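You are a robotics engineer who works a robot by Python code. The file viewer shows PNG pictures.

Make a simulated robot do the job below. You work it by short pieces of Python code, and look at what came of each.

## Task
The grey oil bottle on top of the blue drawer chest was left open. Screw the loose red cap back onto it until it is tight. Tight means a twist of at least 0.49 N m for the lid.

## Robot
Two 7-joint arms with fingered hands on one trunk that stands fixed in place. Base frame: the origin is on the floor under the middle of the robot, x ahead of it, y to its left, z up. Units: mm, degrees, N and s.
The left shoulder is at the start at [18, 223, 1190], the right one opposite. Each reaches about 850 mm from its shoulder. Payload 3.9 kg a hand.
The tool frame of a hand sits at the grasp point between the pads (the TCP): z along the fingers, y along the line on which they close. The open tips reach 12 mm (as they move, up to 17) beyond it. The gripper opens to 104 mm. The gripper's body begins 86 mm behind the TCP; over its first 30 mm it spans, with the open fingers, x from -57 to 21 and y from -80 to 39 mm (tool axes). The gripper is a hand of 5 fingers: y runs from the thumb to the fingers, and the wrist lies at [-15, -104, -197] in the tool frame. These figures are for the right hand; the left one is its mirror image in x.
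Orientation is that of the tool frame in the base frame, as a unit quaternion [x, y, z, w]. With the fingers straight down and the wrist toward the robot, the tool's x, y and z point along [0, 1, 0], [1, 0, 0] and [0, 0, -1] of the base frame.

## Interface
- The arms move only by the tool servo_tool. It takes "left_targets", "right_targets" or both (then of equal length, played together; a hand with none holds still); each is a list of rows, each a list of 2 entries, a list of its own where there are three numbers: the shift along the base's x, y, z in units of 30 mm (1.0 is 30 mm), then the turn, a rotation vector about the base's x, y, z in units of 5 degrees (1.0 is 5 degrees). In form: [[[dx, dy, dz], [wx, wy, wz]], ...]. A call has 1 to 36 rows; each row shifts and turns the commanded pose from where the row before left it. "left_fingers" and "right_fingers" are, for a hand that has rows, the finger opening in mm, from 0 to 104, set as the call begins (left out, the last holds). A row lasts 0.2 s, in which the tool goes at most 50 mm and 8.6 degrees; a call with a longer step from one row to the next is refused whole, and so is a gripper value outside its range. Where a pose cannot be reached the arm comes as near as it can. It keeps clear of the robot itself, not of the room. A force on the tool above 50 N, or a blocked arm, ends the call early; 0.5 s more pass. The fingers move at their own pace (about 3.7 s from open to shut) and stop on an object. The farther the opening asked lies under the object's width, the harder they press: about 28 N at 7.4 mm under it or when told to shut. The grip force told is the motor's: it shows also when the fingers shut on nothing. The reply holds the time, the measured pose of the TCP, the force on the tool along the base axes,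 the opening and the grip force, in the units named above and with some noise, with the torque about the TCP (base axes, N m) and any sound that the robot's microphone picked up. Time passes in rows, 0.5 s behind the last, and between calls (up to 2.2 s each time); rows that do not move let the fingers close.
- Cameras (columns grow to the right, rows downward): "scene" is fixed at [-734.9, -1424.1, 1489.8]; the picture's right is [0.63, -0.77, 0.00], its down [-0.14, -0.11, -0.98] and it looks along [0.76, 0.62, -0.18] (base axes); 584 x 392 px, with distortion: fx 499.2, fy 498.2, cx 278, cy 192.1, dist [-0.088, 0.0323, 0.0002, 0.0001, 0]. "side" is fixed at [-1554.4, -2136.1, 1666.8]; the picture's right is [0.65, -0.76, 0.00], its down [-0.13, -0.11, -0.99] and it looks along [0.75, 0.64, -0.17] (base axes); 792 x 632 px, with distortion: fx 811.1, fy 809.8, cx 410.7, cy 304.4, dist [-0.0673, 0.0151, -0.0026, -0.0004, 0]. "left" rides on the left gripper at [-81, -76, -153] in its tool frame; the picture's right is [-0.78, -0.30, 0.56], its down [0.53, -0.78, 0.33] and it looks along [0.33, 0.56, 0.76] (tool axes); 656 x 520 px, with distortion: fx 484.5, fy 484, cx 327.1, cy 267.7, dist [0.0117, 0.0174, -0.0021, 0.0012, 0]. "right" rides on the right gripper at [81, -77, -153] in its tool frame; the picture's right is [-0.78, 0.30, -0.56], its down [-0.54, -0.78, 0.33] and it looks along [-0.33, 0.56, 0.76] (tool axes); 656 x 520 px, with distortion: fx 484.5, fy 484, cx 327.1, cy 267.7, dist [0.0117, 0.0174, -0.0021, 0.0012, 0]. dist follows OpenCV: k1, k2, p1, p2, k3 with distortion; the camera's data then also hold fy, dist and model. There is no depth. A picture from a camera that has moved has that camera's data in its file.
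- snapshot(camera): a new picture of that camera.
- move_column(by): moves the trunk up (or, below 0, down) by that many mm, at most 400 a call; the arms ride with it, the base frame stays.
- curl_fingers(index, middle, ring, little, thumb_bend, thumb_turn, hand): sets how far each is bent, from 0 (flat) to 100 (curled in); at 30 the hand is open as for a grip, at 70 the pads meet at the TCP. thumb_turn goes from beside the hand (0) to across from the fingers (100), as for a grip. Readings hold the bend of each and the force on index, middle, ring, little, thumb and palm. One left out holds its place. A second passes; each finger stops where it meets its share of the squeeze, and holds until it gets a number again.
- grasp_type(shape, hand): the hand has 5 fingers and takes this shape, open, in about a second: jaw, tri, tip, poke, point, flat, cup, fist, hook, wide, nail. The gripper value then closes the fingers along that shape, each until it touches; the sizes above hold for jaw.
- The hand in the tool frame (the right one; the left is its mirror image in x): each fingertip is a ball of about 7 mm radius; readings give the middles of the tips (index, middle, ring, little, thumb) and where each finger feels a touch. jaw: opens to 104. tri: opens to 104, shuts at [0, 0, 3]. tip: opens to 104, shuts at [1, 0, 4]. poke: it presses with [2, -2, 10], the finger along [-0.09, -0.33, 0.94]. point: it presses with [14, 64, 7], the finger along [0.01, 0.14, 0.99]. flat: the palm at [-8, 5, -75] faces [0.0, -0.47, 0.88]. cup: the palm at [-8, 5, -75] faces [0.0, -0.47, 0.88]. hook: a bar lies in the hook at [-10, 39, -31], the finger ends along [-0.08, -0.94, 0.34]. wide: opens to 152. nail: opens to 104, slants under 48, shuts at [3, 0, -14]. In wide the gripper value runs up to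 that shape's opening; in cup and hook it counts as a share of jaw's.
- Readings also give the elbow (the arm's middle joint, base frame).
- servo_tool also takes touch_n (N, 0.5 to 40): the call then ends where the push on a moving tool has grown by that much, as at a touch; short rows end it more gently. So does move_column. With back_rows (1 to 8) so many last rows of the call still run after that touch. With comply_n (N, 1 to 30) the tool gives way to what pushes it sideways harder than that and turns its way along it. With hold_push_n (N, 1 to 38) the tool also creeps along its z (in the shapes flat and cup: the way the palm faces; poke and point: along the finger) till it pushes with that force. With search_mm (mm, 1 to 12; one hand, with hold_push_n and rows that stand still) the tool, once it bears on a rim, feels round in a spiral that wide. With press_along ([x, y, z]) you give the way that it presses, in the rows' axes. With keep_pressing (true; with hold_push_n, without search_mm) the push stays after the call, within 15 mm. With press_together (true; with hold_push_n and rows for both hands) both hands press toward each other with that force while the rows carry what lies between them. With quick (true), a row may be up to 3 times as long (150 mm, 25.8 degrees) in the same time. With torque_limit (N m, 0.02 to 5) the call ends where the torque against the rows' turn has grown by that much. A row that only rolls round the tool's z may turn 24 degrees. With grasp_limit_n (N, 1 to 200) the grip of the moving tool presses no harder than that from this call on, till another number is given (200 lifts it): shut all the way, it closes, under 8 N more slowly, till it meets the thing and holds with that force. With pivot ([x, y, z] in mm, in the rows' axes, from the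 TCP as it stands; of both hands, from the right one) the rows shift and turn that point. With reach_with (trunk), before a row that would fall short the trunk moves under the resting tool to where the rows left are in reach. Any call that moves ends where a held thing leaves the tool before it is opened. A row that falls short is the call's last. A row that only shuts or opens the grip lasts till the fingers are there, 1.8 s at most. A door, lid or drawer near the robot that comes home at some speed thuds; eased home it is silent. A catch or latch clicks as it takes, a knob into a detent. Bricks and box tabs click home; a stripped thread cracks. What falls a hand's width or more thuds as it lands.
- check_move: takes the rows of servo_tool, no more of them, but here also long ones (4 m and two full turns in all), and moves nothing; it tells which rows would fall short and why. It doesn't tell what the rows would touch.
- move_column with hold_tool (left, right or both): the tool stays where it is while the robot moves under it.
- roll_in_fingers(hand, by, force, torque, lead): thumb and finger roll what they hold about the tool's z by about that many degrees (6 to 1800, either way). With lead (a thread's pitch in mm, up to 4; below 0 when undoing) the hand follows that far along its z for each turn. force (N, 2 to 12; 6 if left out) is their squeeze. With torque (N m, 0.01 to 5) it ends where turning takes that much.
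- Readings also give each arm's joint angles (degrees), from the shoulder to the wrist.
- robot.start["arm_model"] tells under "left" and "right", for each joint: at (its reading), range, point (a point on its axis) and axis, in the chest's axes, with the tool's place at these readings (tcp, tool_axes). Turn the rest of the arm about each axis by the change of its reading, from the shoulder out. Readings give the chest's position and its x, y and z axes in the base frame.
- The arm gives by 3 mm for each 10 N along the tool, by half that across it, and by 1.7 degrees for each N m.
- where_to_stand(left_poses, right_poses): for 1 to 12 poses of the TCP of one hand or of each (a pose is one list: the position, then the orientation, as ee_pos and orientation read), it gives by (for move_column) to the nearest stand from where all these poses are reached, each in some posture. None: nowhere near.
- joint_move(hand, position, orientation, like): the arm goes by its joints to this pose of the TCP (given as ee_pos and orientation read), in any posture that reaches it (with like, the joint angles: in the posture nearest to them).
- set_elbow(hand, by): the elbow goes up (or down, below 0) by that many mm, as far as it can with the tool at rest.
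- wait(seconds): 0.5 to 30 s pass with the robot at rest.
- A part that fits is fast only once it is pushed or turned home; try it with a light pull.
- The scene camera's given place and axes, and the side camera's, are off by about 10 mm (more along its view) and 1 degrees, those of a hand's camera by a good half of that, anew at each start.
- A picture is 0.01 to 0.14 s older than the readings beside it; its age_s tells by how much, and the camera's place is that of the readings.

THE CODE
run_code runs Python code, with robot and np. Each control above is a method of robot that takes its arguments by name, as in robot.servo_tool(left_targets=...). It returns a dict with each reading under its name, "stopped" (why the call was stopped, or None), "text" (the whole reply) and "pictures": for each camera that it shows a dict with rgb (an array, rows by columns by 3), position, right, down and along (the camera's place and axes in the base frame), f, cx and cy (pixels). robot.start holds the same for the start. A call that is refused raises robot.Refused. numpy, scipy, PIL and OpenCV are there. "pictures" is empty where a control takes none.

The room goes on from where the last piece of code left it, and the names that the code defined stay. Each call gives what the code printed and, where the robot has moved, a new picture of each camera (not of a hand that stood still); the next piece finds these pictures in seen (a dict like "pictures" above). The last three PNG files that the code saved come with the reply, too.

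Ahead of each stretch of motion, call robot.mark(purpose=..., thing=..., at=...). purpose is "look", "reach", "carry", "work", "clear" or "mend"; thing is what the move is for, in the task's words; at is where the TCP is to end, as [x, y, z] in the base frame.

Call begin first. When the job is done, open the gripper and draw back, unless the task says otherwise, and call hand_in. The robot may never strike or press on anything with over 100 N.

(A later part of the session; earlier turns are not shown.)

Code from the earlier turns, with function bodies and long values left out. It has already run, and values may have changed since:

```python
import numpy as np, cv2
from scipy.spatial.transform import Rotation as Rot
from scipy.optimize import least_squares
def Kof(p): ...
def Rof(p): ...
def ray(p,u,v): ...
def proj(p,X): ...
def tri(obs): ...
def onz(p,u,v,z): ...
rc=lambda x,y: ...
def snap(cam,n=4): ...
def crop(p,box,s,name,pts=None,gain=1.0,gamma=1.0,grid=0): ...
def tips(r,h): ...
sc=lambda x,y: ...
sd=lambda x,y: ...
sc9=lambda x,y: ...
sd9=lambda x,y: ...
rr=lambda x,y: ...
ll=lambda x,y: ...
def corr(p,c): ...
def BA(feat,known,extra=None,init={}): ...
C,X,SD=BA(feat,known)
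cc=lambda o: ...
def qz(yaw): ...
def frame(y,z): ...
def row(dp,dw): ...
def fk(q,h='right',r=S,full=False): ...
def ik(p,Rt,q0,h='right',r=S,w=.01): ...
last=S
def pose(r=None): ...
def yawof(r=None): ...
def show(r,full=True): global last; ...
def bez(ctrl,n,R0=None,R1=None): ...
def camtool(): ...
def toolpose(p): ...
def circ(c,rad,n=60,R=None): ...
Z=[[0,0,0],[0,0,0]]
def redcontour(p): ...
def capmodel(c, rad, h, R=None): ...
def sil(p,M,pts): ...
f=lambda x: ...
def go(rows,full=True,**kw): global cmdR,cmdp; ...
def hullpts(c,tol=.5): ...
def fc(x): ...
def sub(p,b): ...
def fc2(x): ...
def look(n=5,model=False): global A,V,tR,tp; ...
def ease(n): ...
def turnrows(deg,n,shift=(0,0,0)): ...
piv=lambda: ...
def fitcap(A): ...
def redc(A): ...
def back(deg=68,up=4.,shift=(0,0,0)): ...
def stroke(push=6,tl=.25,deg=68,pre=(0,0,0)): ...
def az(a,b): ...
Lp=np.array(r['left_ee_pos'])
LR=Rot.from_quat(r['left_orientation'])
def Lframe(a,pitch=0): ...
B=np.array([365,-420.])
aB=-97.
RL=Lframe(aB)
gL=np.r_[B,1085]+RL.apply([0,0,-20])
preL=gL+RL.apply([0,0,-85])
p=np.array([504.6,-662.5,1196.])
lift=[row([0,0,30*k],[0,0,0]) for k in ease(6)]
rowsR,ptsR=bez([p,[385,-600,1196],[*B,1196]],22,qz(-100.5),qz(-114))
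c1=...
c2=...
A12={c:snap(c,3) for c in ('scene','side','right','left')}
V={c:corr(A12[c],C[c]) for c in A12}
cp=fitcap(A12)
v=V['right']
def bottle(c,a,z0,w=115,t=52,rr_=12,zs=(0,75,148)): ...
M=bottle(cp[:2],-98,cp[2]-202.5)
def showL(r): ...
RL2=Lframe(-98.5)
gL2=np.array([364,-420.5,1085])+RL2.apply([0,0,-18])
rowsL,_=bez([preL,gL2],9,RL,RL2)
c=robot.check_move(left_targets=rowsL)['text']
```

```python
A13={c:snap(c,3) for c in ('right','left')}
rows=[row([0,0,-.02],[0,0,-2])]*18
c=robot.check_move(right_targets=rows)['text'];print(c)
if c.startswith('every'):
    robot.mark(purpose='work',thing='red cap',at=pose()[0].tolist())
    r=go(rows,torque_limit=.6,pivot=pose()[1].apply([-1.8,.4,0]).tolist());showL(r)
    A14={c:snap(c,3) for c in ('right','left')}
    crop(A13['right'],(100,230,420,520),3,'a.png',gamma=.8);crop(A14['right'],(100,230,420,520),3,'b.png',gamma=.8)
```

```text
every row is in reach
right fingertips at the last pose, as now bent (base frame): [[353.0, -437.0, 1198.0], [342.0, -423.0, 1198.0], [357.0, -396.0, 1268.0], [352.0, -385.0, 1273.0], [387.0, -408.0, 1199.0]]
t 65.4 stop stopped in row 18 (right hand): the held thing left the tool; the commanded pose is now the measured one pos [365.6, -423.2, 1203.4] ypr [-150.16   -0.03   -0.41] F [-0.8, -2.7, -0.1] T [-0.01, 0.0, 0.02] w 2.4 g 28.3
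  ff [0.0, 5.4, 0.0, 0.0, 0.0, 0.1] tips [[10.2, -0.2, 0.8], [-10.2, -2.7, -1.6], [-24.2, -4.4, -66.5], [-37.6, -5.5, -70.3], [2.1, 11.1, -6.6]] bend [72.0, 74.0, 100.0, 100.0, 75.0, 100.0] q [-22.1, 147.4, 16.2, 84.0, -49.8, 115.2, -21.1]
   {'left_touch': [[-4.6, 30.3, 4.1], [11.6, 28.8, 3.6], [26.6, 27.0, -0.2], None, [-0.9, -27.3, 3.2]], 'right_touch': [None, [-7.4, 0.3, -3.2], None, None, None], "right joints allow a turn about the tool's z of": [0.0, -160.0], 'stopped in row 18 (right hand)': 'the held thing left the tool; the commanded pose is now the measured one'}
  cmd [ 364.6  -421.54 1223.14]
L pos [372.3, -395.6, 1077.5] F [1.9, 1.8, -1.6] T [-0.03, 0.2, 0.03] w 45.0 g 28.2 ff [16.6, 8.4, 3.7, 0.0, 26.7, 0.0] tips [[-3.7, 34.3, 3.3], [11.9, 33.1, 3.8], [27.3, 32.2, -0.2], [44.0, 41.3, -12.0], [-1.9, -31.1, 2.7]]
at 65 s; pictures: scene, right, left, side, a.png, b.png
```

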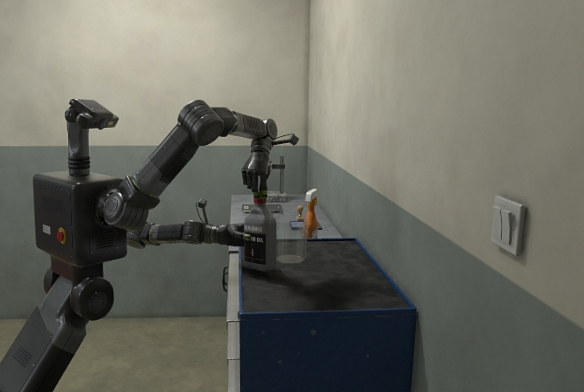

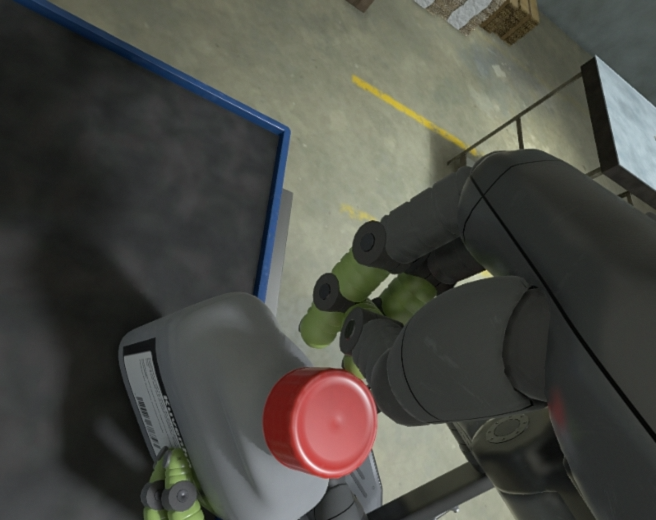

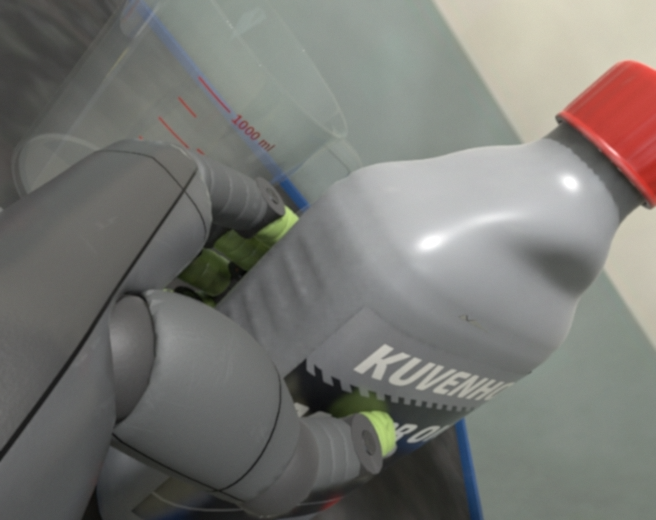

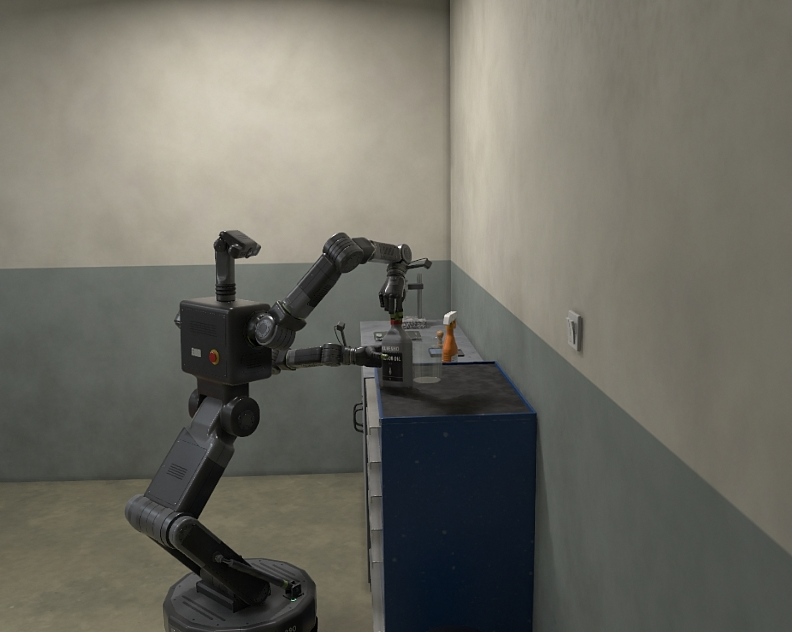

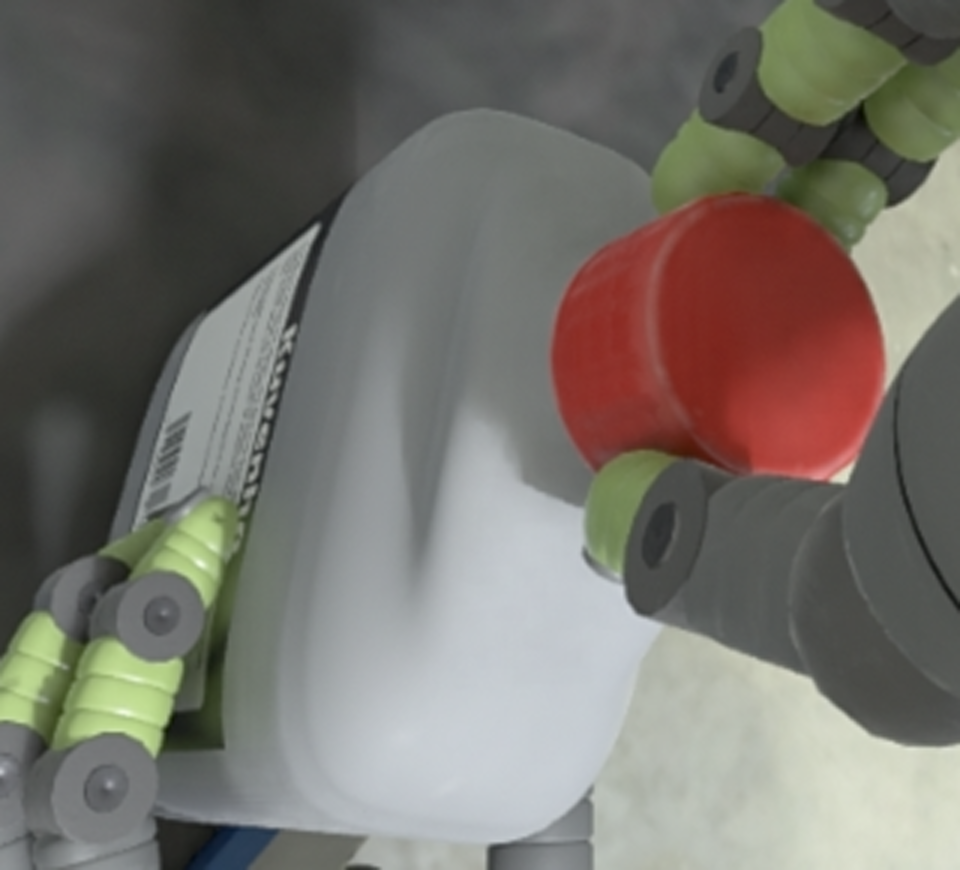

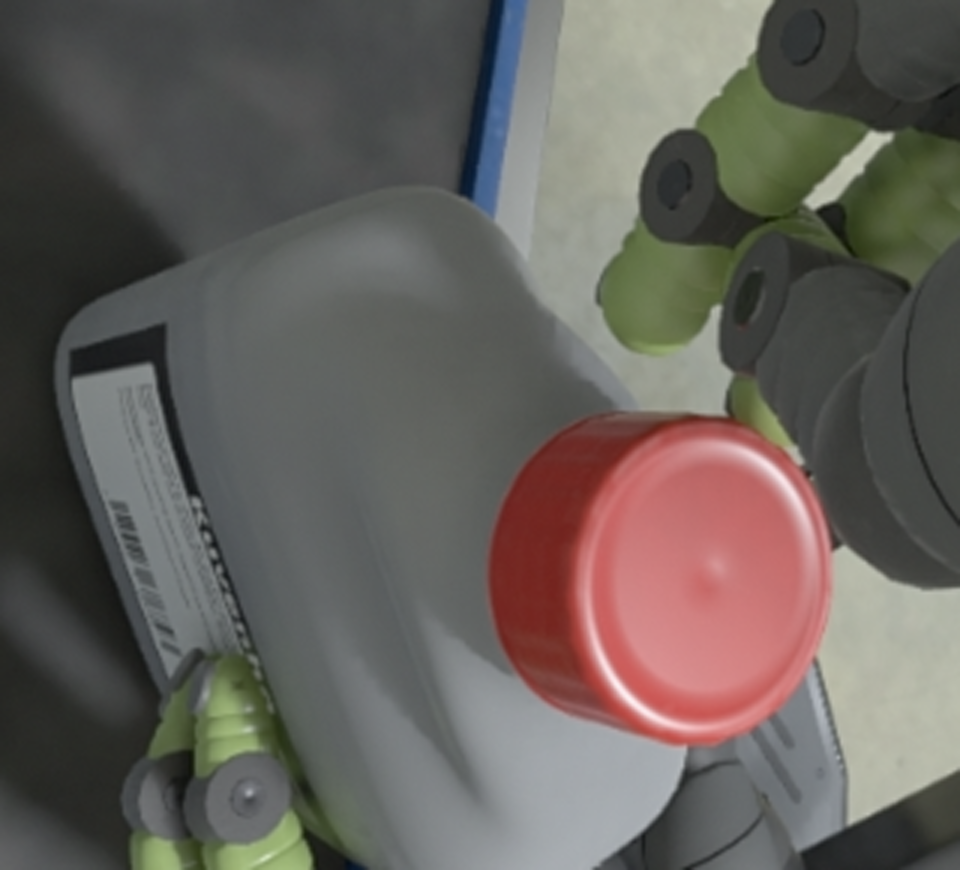

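```python
r=show(robot.wait(seconds=.5));showL(r);print(r['left_orientation'],r['left_joint angles'])
A15={c:snap(c,5) for c in ('scene','side','right','left')}
V={c:corr(A15[c],C[c]) for c in A15}
crop(A15['scene'],(215,165,305,290),9,'a.png',gamma=.6)
crop(A15['side'],(352,285,442,410),9,'b.png',gamma=.6)
crop(A15['left'],(0,0,656,520),2,'c.png',gamma=.9)
```

```text
t 66.0 stop None pos [365.3, -423.3, 1203.3] ypr [-150.16    0.19   -0.55] F [-3.4, -1.1, -0.5] T [-0.06, -0.02, 0.07] w 0.7 g 3.2
  ff [0.1, 0.1, 0.1, 0.0, 0.0, 0.0] tips [[11.0, 3.4, 3.6], [-8.8, -6.2, -2.7], [-25.2, -3.0, -68.1], [-37.0, -4.2, -72.1], [2.2, 8.6, -6.4]] bend [70.0, 75.0, 100.0, 100.0, 74.0, 100.0] q [-22.1, 147.4, 16.2, 84.1, -49.8, 115.3, -21.1]
   {'left_mean force': [1.93, 2.24, -2.05], 'left_touch': [[-5.6, 30.5, 3.9], [11.9, 28.8, 4.2], [26.7, 26.8, -0.2], None, [-0.6, -27.3, 2.9]], 'right_mean force': [-2.29, -2.17, 0.03]}
L pos [372.5, -395.9, 1077.4] F [2.6, 2.2, -2.2] T [-0.09, 0.32, 0.07] w 44.8 g 27.5 ff [17.2, 9.2, 3.3, 0.0, 26.7, 0.1] tips [[-5.2, 33.4, 2.8], [11.5, 33.1, 4.8], [27.3, 32.2, -0.2], [44.0, 41.3, -12.0], [-1.9, -31.1, 2.7]]
[-0.528, -0.471, 0.536, -0.46] [56.1, -15.9, -79.2, 80.9, -15.3, -31.1, 155.0]
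at 66 s; pictures: scene, side, a.png, b.png, c.png
```

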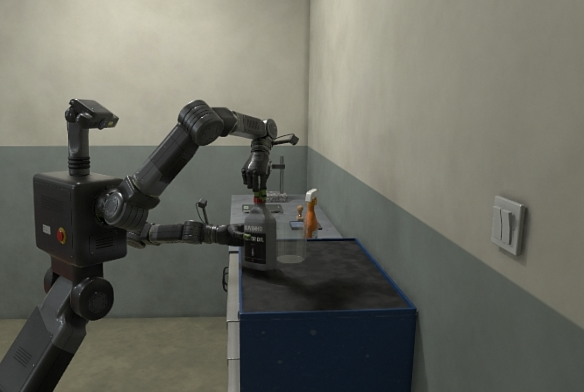

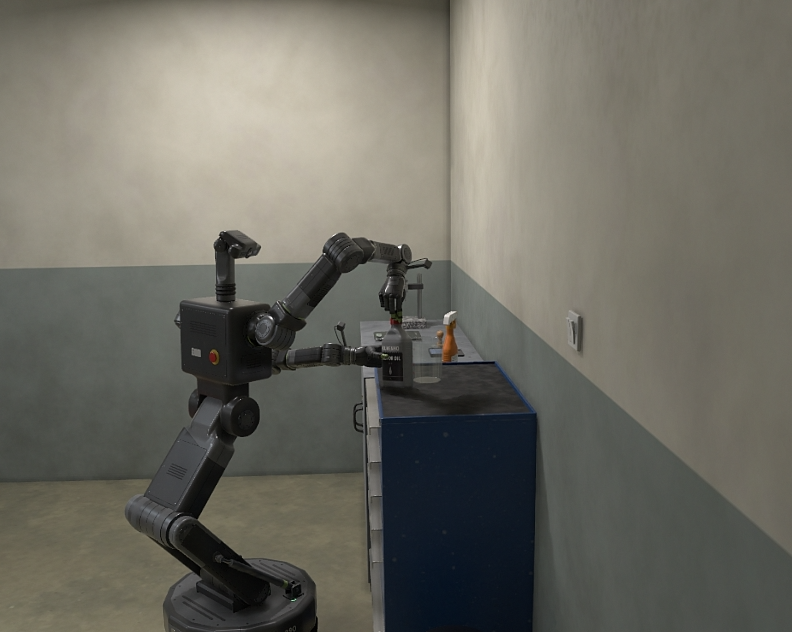

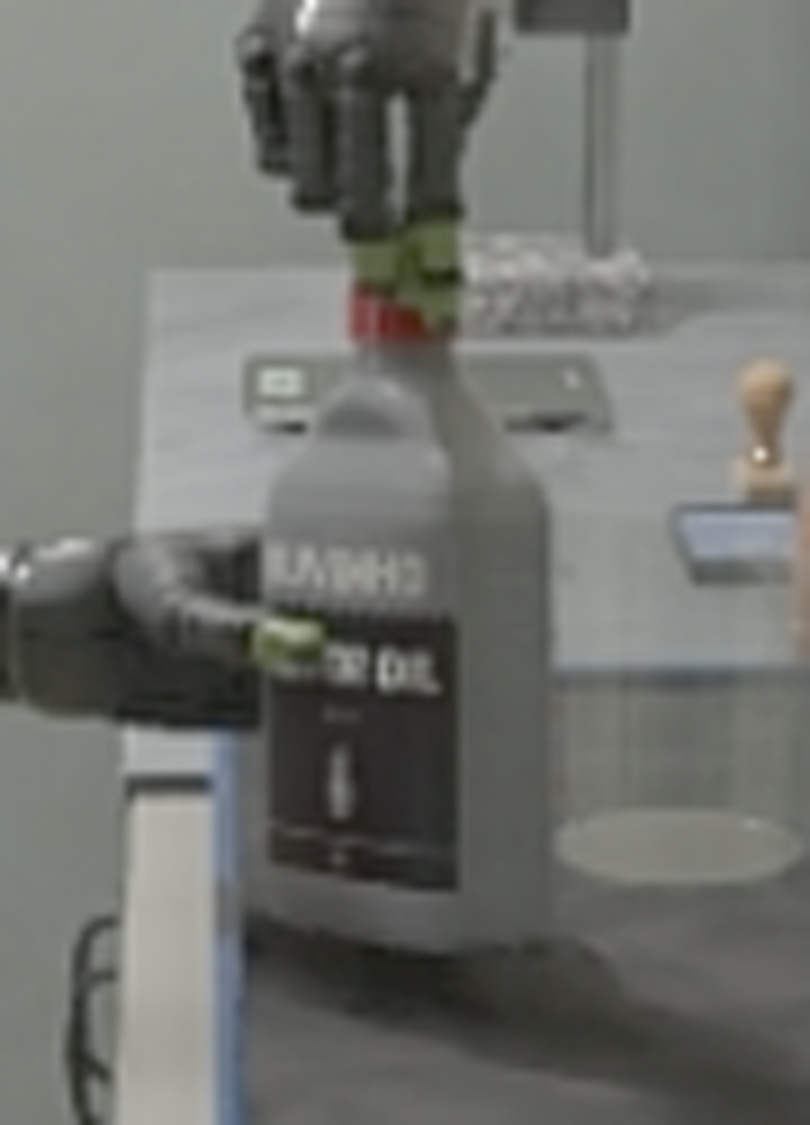

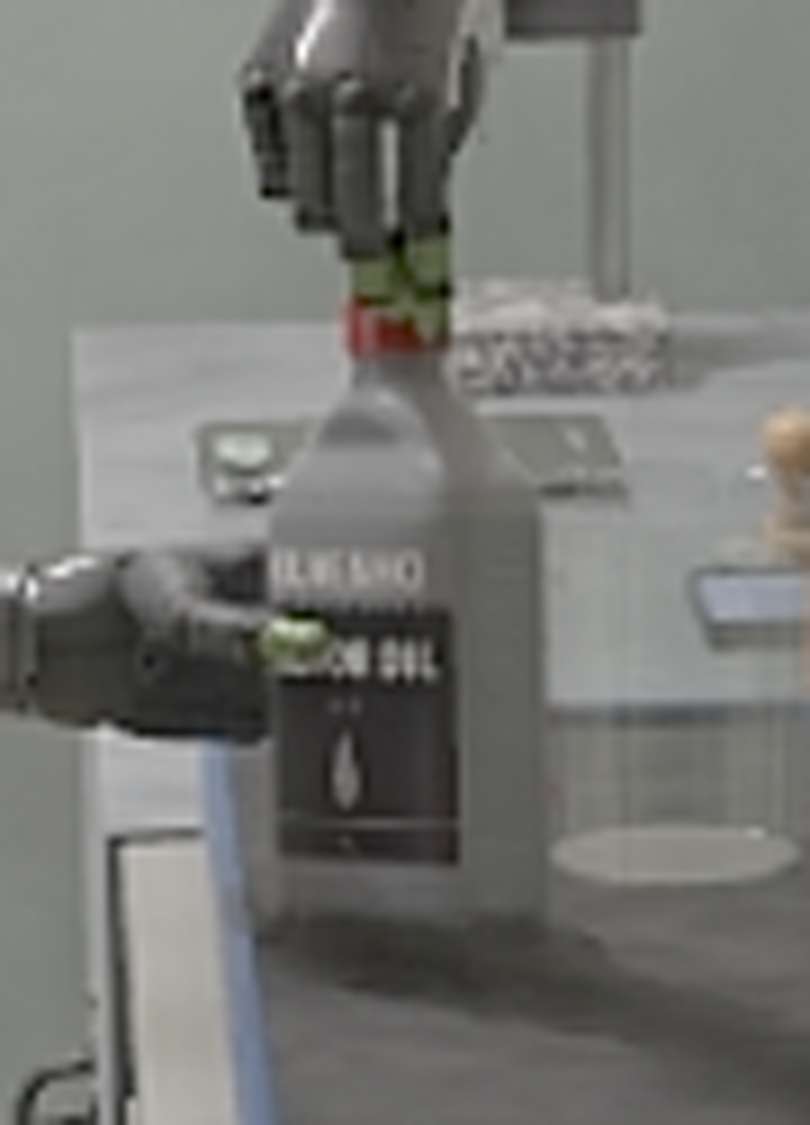

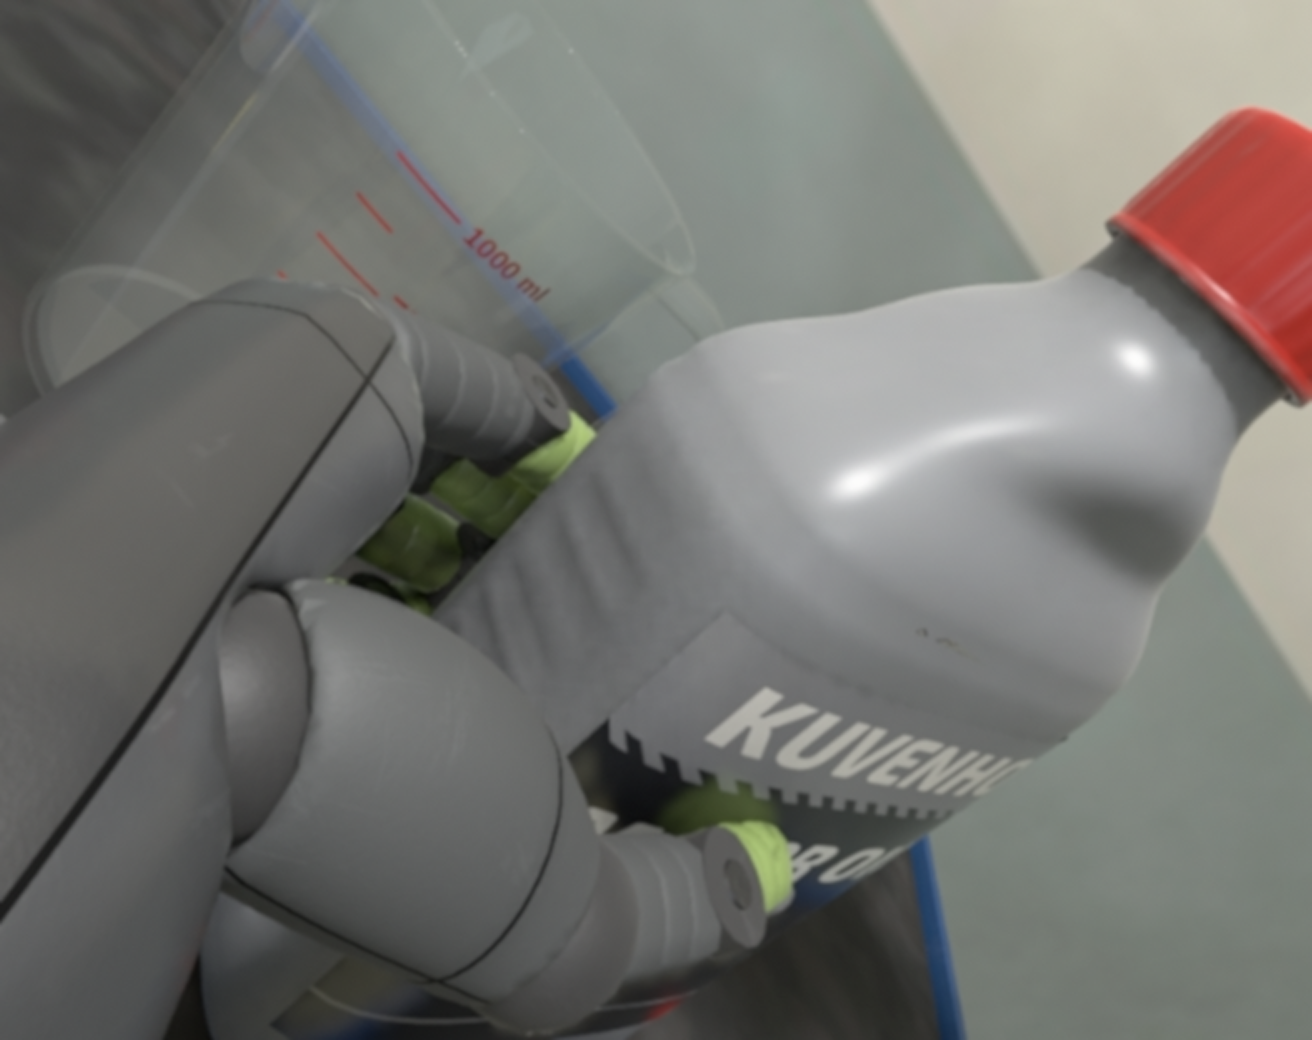

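```python
def inner(c,p,m=2):
    h,w=p['rgb'].shape[:2];return c[(c[:,0]>m)&(c[:,0]<w-1-m)&(c[:,1]>m)&(c[:,1]<h-1-m)]
cr=hullpts(redcontour(A15['right']))[::6];cl=inner(hullpts(redcontour(A15['left'])),A15['left'])[::6]
def f(x):
    R=Rot.from_rotvec(np.radians([x[3],x[4],0]));M=capmodel(x[:3],19.35,21.45,R)
    return np.r_[sil(V['right'],M,cr),sil(V['left'],M+x[5:8],cl),x[5:8]/1.5]
o=least_squares(f,[380,-410,1175,0,0,0,0,0],loss='soft_l1');print(o.x,np.std(o.fun))
# body pose from label corners: front label corners in the bottle frame, from the start pictures
R0b=Rot.from_euler('z',-63,degrees=True);c0=np.array([503.5,-663.5,959.5])
def onface(p,u,v,R,c,off):
    o_,d=ray(p,u,v);o_=R.inv().apply(o_-c);d=R.inv().apply(d);return o_+d*(off-o_[1])/d[1]
for nm,a,b in(('BL',sc(750,662),sd(774,628)),('BR',sc(1006,680),sd(1010,640)),('TR',sc(1015,468),sd(1013,437)),('drop',sc(878,603),sd(887,568)),('K',sc(782,428),sd(793,408))):
    print(nm,onface(*cc(a),R0b,c0,-28),onface(*cc(b),R0b,c0,-28))
```

```text
[ 381.1  -402.56 1178.18  -10.8     5.52    6.86   -5.34    8.29] 0.6795936011823912
BL [-52.91 -28.    20.81] [-52.34 -28.    22.44]
BR [ 55.61 -28.    22.08] [ 55.71 -28.    22.18]
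TR [ 55.23 -28.   115.32] [ 56.5  -28.   116.53]
drop [  0.59 -28.    51.78] [ -0.43 -28.    53.16]
K [-42.45 -28.   125.74] [-43.47 -28.   125.87]
at 66 s; pictures: none, as the robot has not moved
```

```python
LB={'BL':[-53.5,-27,21.6],'BR':[54.5,-27,22],'TR':[55,-27,116],'drop':[0,-29,52.5],'K':[-43,-28,125.8]}
s9=lambda x,y:np.array([215+x/9-.5,165+y/9-.5]);d9=lambda x,y:np.array([352+x/9-.5,285+y/9-.5])
obs=[('scene','BL',s9(271,864)),('scene','BR',s9(457,890)),('scene','TR',s9(459,620)),('scene','drop',s9(341,785)),('scene','K',s9(268,565)),
('side','BL',d9(281,856)),('side','BR',d9(460,866)),('side','TR',d9(458,608)),('side','drop',d9(346,775)),('side','K',d9(277,568))]
def Rb(x): return Rot.from_rotvec(np.radians([x[3],x[4],0]))*Rot.from_euler('z',x[5],degrees=True)
def f(x):
    R=Rb(x);M=capmodel(x[:3]+R.apply([0,0,202.5]),19.35,21.45,R)
    return np.r_[.3*sil(V['right'],M,cr),.2*sil(V['left'],M+x[6:9],cl),x[6:9]/6,np.concatenate([2*(proj(V[c],x[:3]+R.apply(LB[n]))[0]-uv) for c,n,uv in obs])]
o=least_squares(f,[365,-440,975,-10,5,-100,0,0,0],loss='soft_l1');print(o.x,o.fun[-20:]/2)
xb=o.x.copy();R=Rb(xb)
nrm=np.array([.703,-.711])
for cx,cy in((-52,-24),(-52,24),(52,-24),(52,24)):
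    w=xb[:3]+R.apply([cx,cy,0]);print(w,'from front edge',(w[:2]-X['NL'][:2])@nrm)
print('cap bottom',xb[:3]+R.apply([0,0,202.5]))
LpN=np.array(last['left_ee_pos']);LRN=Rot.from_quat(last['left_orientation'])
print('left tcp in bottle',R.inv().apply(LpN-xb[:3]),(R.inv()*LRN).as_matrix())
M=xb[:3]+R.apply(bottle([0,0],0,0,115,58,zs=(0,140)))
crop(A15['scene'],(215,165,305,290),9,'a.png',proj(V['scene'],M),gamma=.6)
crop(A15['right'],(80,230,420,520),3,'b.png',proj(V['right'],M),gamma=.7)
```

```text
[ 360.5  -431.32  979.38   -8.24    5.95  -99.6     7.56   -7.2     8.05] [-0.55 -0.12  0.19  0.17 -1.08 -1.18  1.09  0.31  0.26  0.32 -0.59  0.31
  0.07  0.06 -1.22 -0.65  1.2   0.35 -0.18  0.78]
[ 345.17 -376.51  973.01] from front edge 20.904364882047517
[ 392.31 -384.78  969.27] from front edge 59.922373059578504
[ 328.69 -477.86  989.48] from front edge 81.37796870702596
[ 375.82 -486.14  985.74] from front edge 120.39597688455696
cap bottom [ 381.42 -402.34 1178.7 ]
left tcp in bottle [-20.9   -1.97 102.8 ] [[-0.16 -0.03  0.99]
 [ 0.06  1.    0.04]
 [-0.99  0.06 -0.16]]
at 66 s; pictures: a.png, b.png
```

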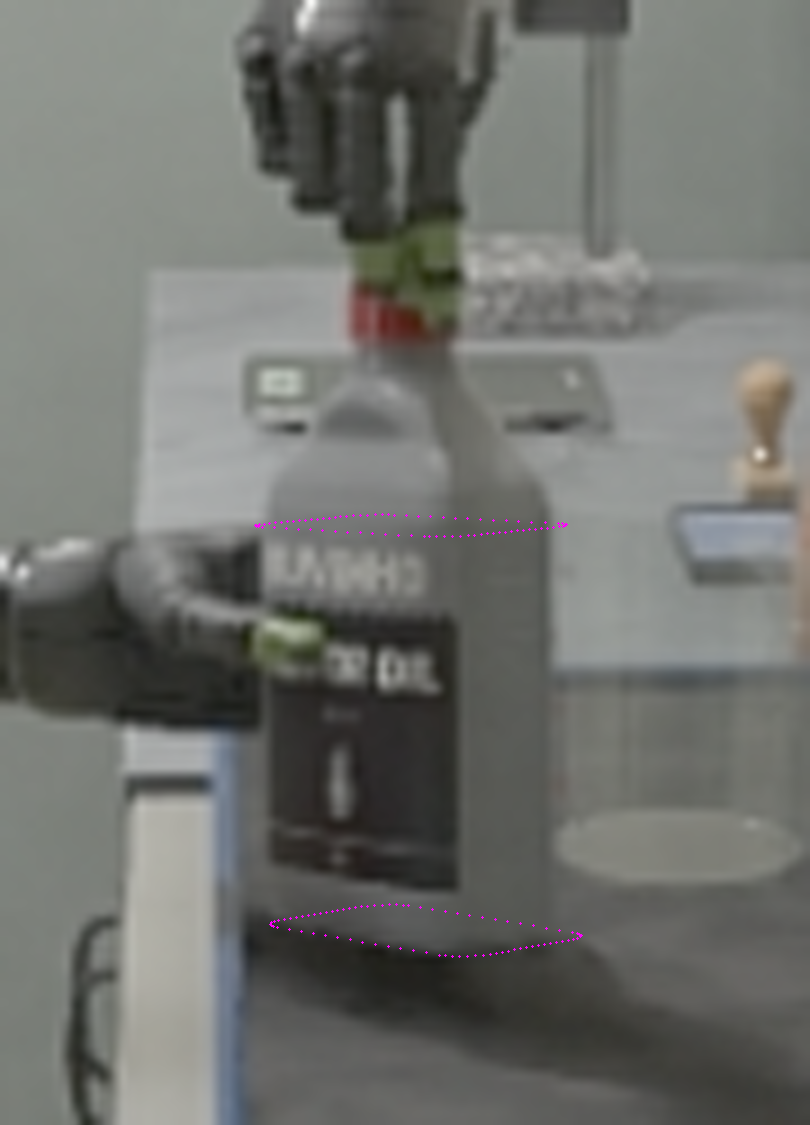

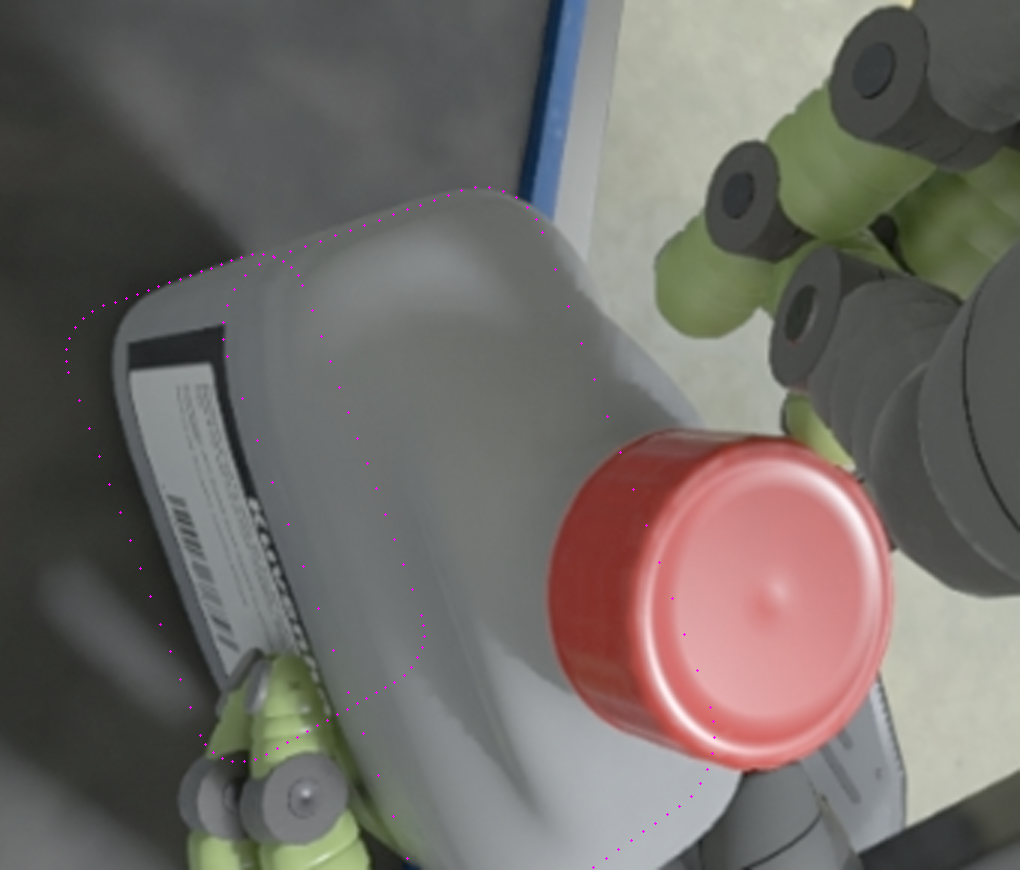

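```python
cmdp,cmdR=pose()
d=np.array([-4,-4,22.])
rows=[row(d*k,[0,0,10*k]) for k in ease(5)]
c=robot.check_move(right_targets=rows)['text'];print(c)
robot.mark(purpose='mend',thing='red cap',at=(cmdp+d).tolist())
r=go(rows+[Z]*2);showL(r)
A16={c:snap(c,5) for c in ('scene','side','right','left')}
V={c:corr(A16[c],C[c]) for c in A16}
crop(A16['scene'],(215,165,305,290),9,'a.png',gamma=.6)
crop(A16['side'],(352,285,442,410),9,'b.png',gamma=.6)
crop(A16['right'],(80,230,420,520),3,'c.png',gamma=.7)
```

```text
every row is in reach
right fingertips at the last pose, as now bent (base frame): [[365.0, -437.0, 1220.0], [359.0, -415.0, 1227.0], [348.0, -404.0, 1292.0], [340.0, -395.0, 1297.0], [356.0, -433.0, 1230.0]]
t 67.0 stop stopped in row 1 (right hand): the held thing left the tool; the commanded pose is now the measured one pos [363.3, -424.5, 1205.2] ypr [-149.18    0.03   -0.51] F [-3.8, -2.0, 3.6] T [0.03, 0.01, 0.04] w 9.5 g 2.4
  ff [0.0, 0.1, 0.0, 0.0, 4.6, 0.0] tips [[10.6, 4.0, 5.1], [-9.7, 11.9, 3.9], [-24.5, -7.2, -54.8], [-36.4, -8.6, -61.6], [-1.1, -9.3, -2.9]] bend [67.0, 67.0, 95.0, 96.0, 59.0, 100.0] q [-21.5, 147.2, 16.2, 84.3, -50.4, 115.5, -22.1]
   {'left_touch': [[-5.2, 29.4, 4.3], [11.0, 28.7, 4.6], [27.3, 27.8, -0.2], None, [1.2, -27.2, 2.7]], 'right_touch': [None, None, None, None, [-6.4, -11.0, 5.2]], "right joints allow a turn about the tool's z of": [0.0, -160.0], 'stopped in row 1 (right hand)': 'the held thing left the tool; the commanded pose is now the measured one'}
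  cmd [ 361.3 -427.3 1225.3]
L pos [373.6, -395.5, 1072.5] F [2.3, 2.3, -6.1] T [-0.06, 0.3, 0.04] w 44.8 g 27.6 ff [15.6, 10.0, 4.7, 0.0, 27.4, 0.0] tips [[-5.2, 33.4, 2.8], [11.2, 33.7, 3.9], [28.4, 32.7, -0.1], [44.0, 41.3, -12.0], [1.6, -32.1, 3.5]]
at 67 s; pictures: scene, right, side, a.png, b.png, c.png
```

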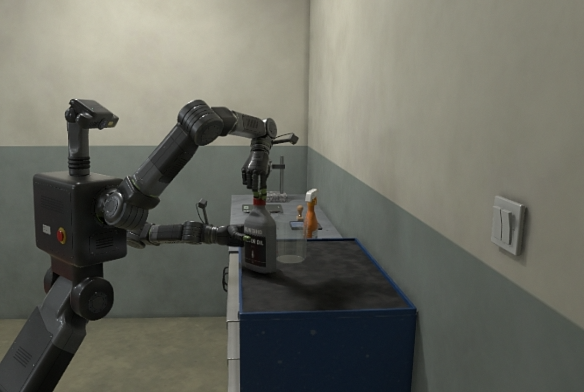

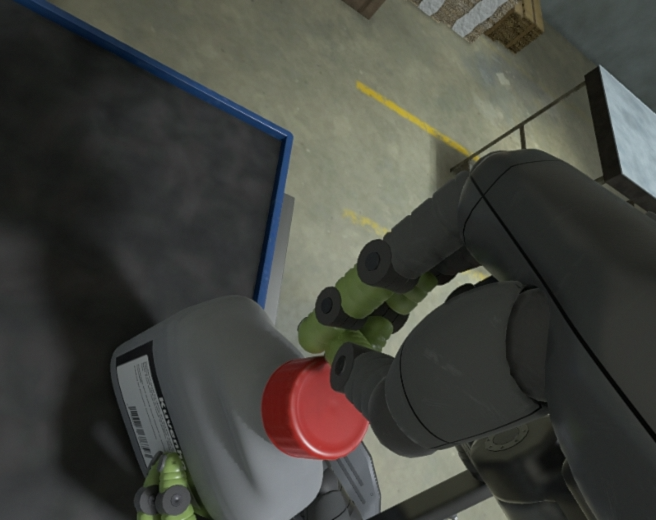

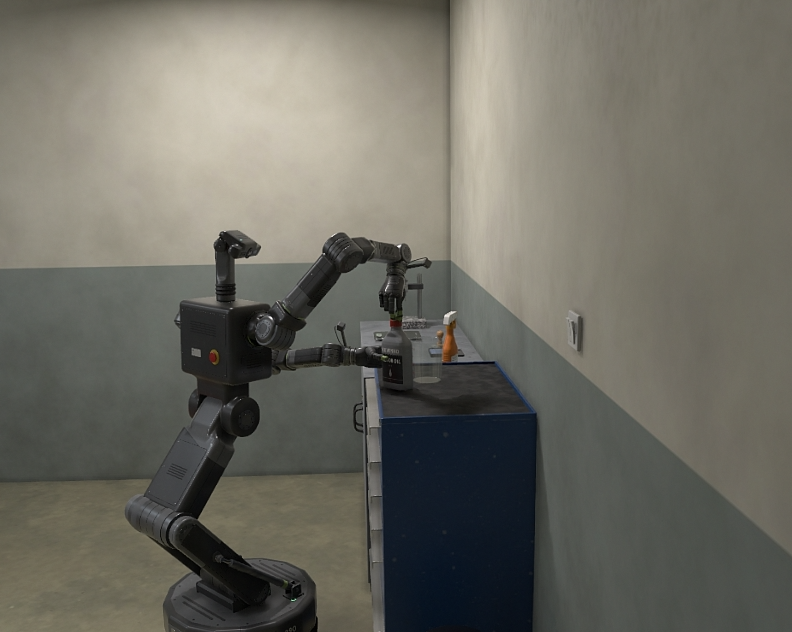

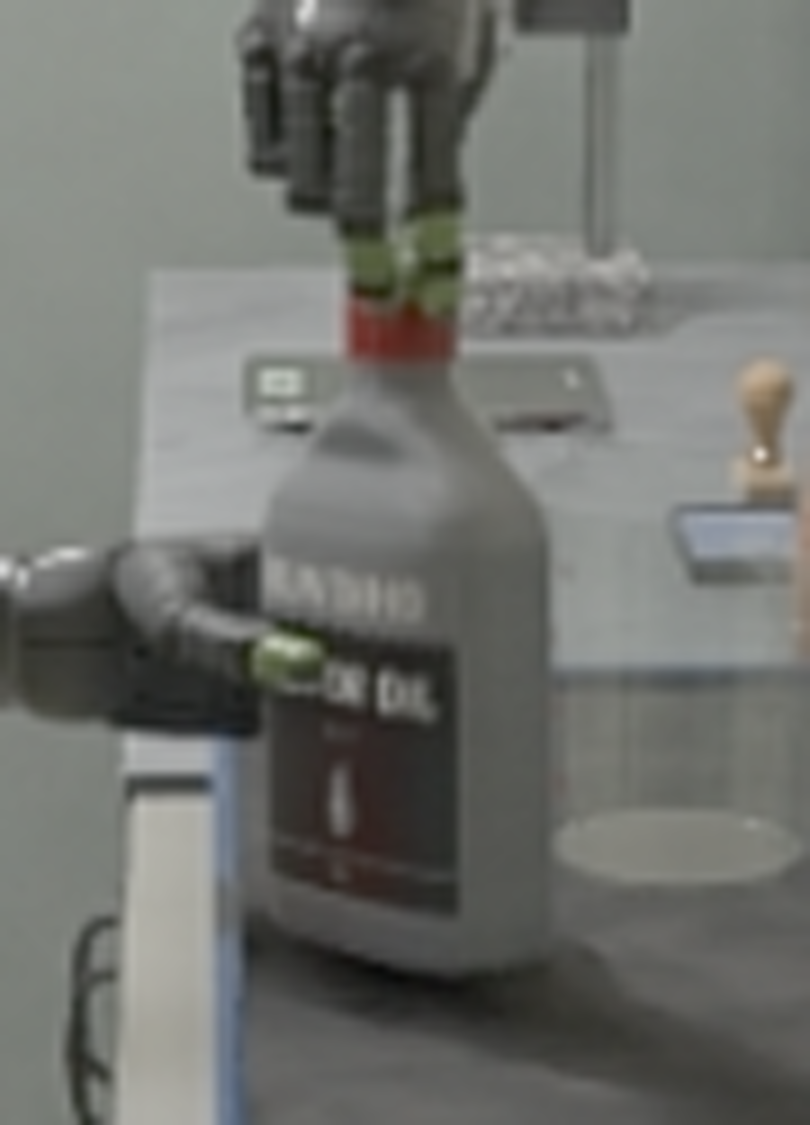

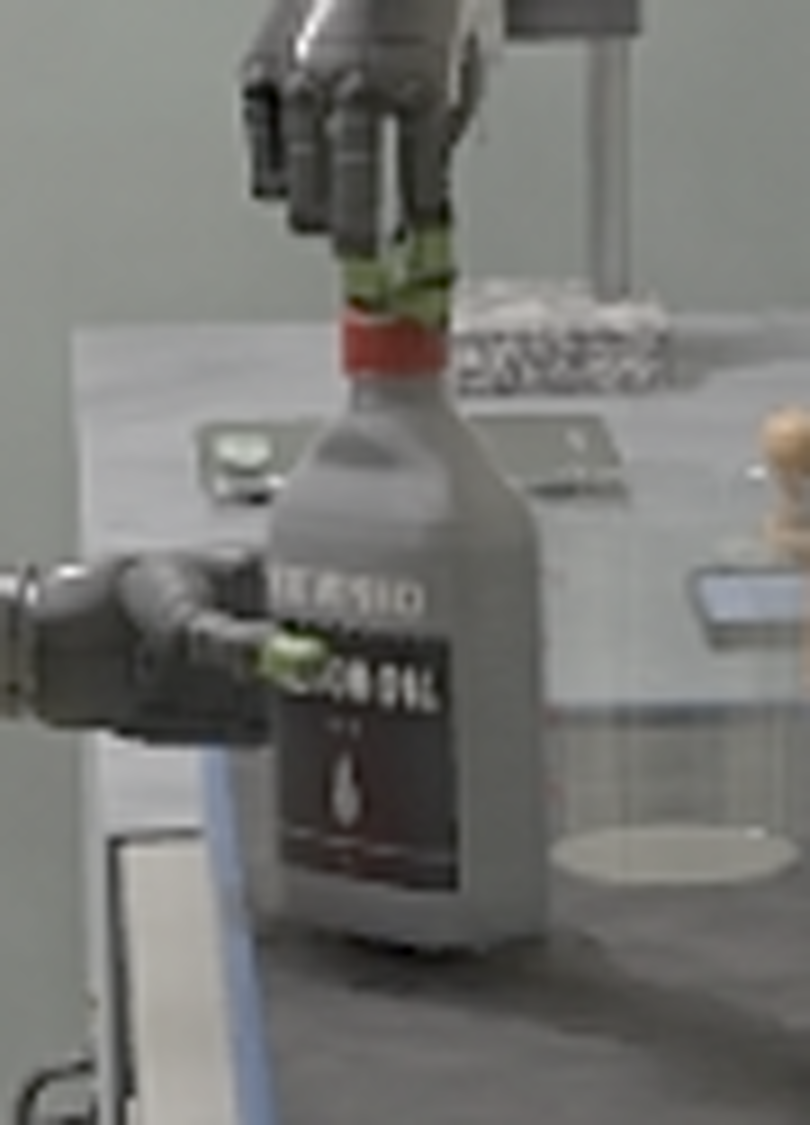

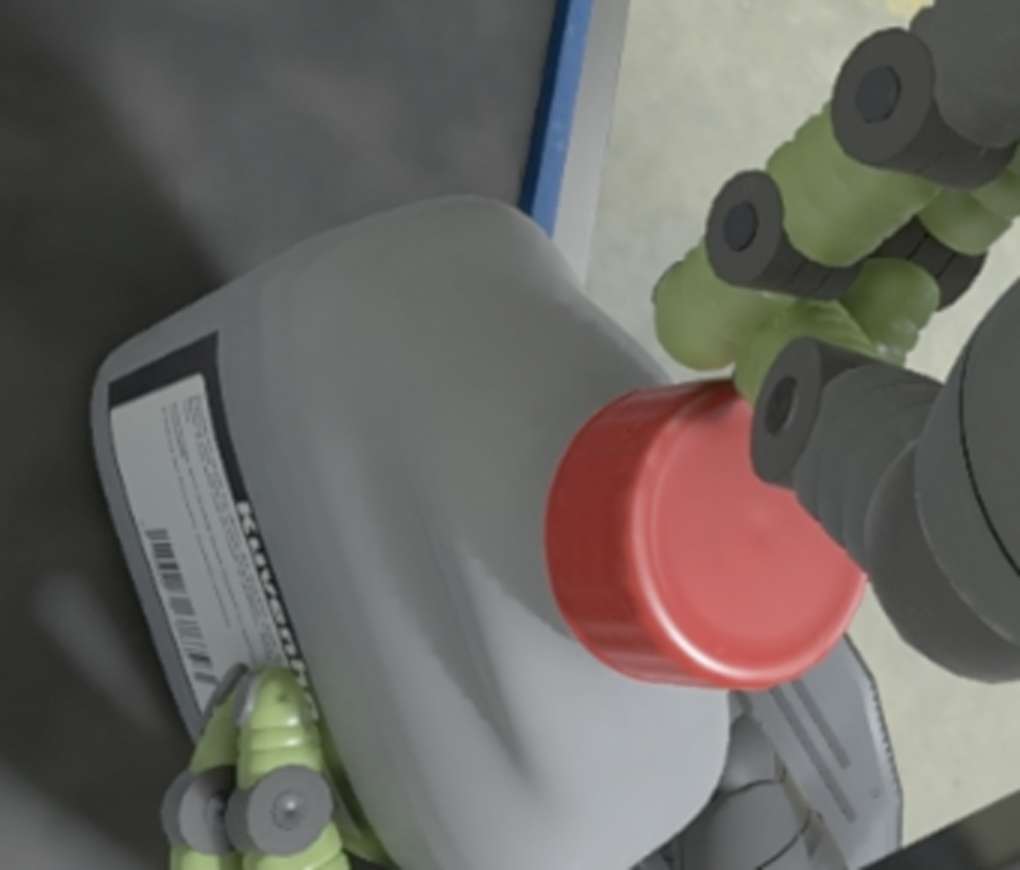

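```python
cmdp,cmdR=pose()
d=np.array([-2,-2,20.])
rows=[row(d*k,[0,0,10*k]) for k in (.3,.3,.25,.15)]
robot.mark(purpose='mend',thing='red cap',at=(cmdp+d).tolist())
r=go(rows+[Z]*2,right_fingers=16);showL(r)
A16={c:snap(c,5) for c in ('scene','side','right','left')}
V={c:corr(A16[c],C[c]) for c in A16}
crop(A16['scene'],(215,165,305,290),9,'a.png',gamma=.6)
crop(A16['side'],(352,285,442,410),9,'b.png',gamma=.6)
crop(A16['right'],(80,230,420,520),3,'c.png',gamma=.7)
```

```text
t 69.0 stop None pos [362.3, -425.8, 1223.0] ypr [-139.29   -0.16   -0.2 ] F [-0.6, 1.3, 0.1] T [-0.02, -0.02, 0.0] w 16.3 g 0.0
  ff [0.1, 0.1, 0.0, 0.0, 0.0, 0.0] tips [[9.3, 15.0, 4.0], [-9.7, 15.4, 4.3], [-24.5, -7.2, -54.8], [-36.4, -8.6, -61.6], [0.0, -15.9, 2.7]] bend [64.0, 64.0, 95.0, 96.0, 64.0, 100.0] q [-18.5, 146.6, 18.1, 86.4, -55.5, 115.6, -30.8]
   {'left_mean force': [-0.45, -0.43, -2.16], 'left_touch': [[-4.9, 28.7, 3.8], [10.8, 29.0, 3.7], [26.4, 28.7, 0.2], None, [2.6, -28.3, 3.0]], 'right_mean force': [0.29, -0.07, -0.02], "right joints allow a turn about the tool's z of": [0.0, -150.0]}
  cmd [ 361.3 -426.5 1225.2]
L pos [369.9, -396.8, 1074.7] F [-0.6, 0.0, -3.5] T [0.14, 0.0, 0.04] w 44.9 g 28.6 ff [14.5, 9.5, 3.7, 0.0, 27.2, 0.1] tips [[-5.3, 33.6, 3.2], [11.8, 33.0, 3.7], [28.4, 32.7, -0.1], [44.0, 41.3, -12.0], [2.5, -32.3, 2.6]]
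at 69 s; pictures: scene, right, side, a.png, b.png, c.png
```

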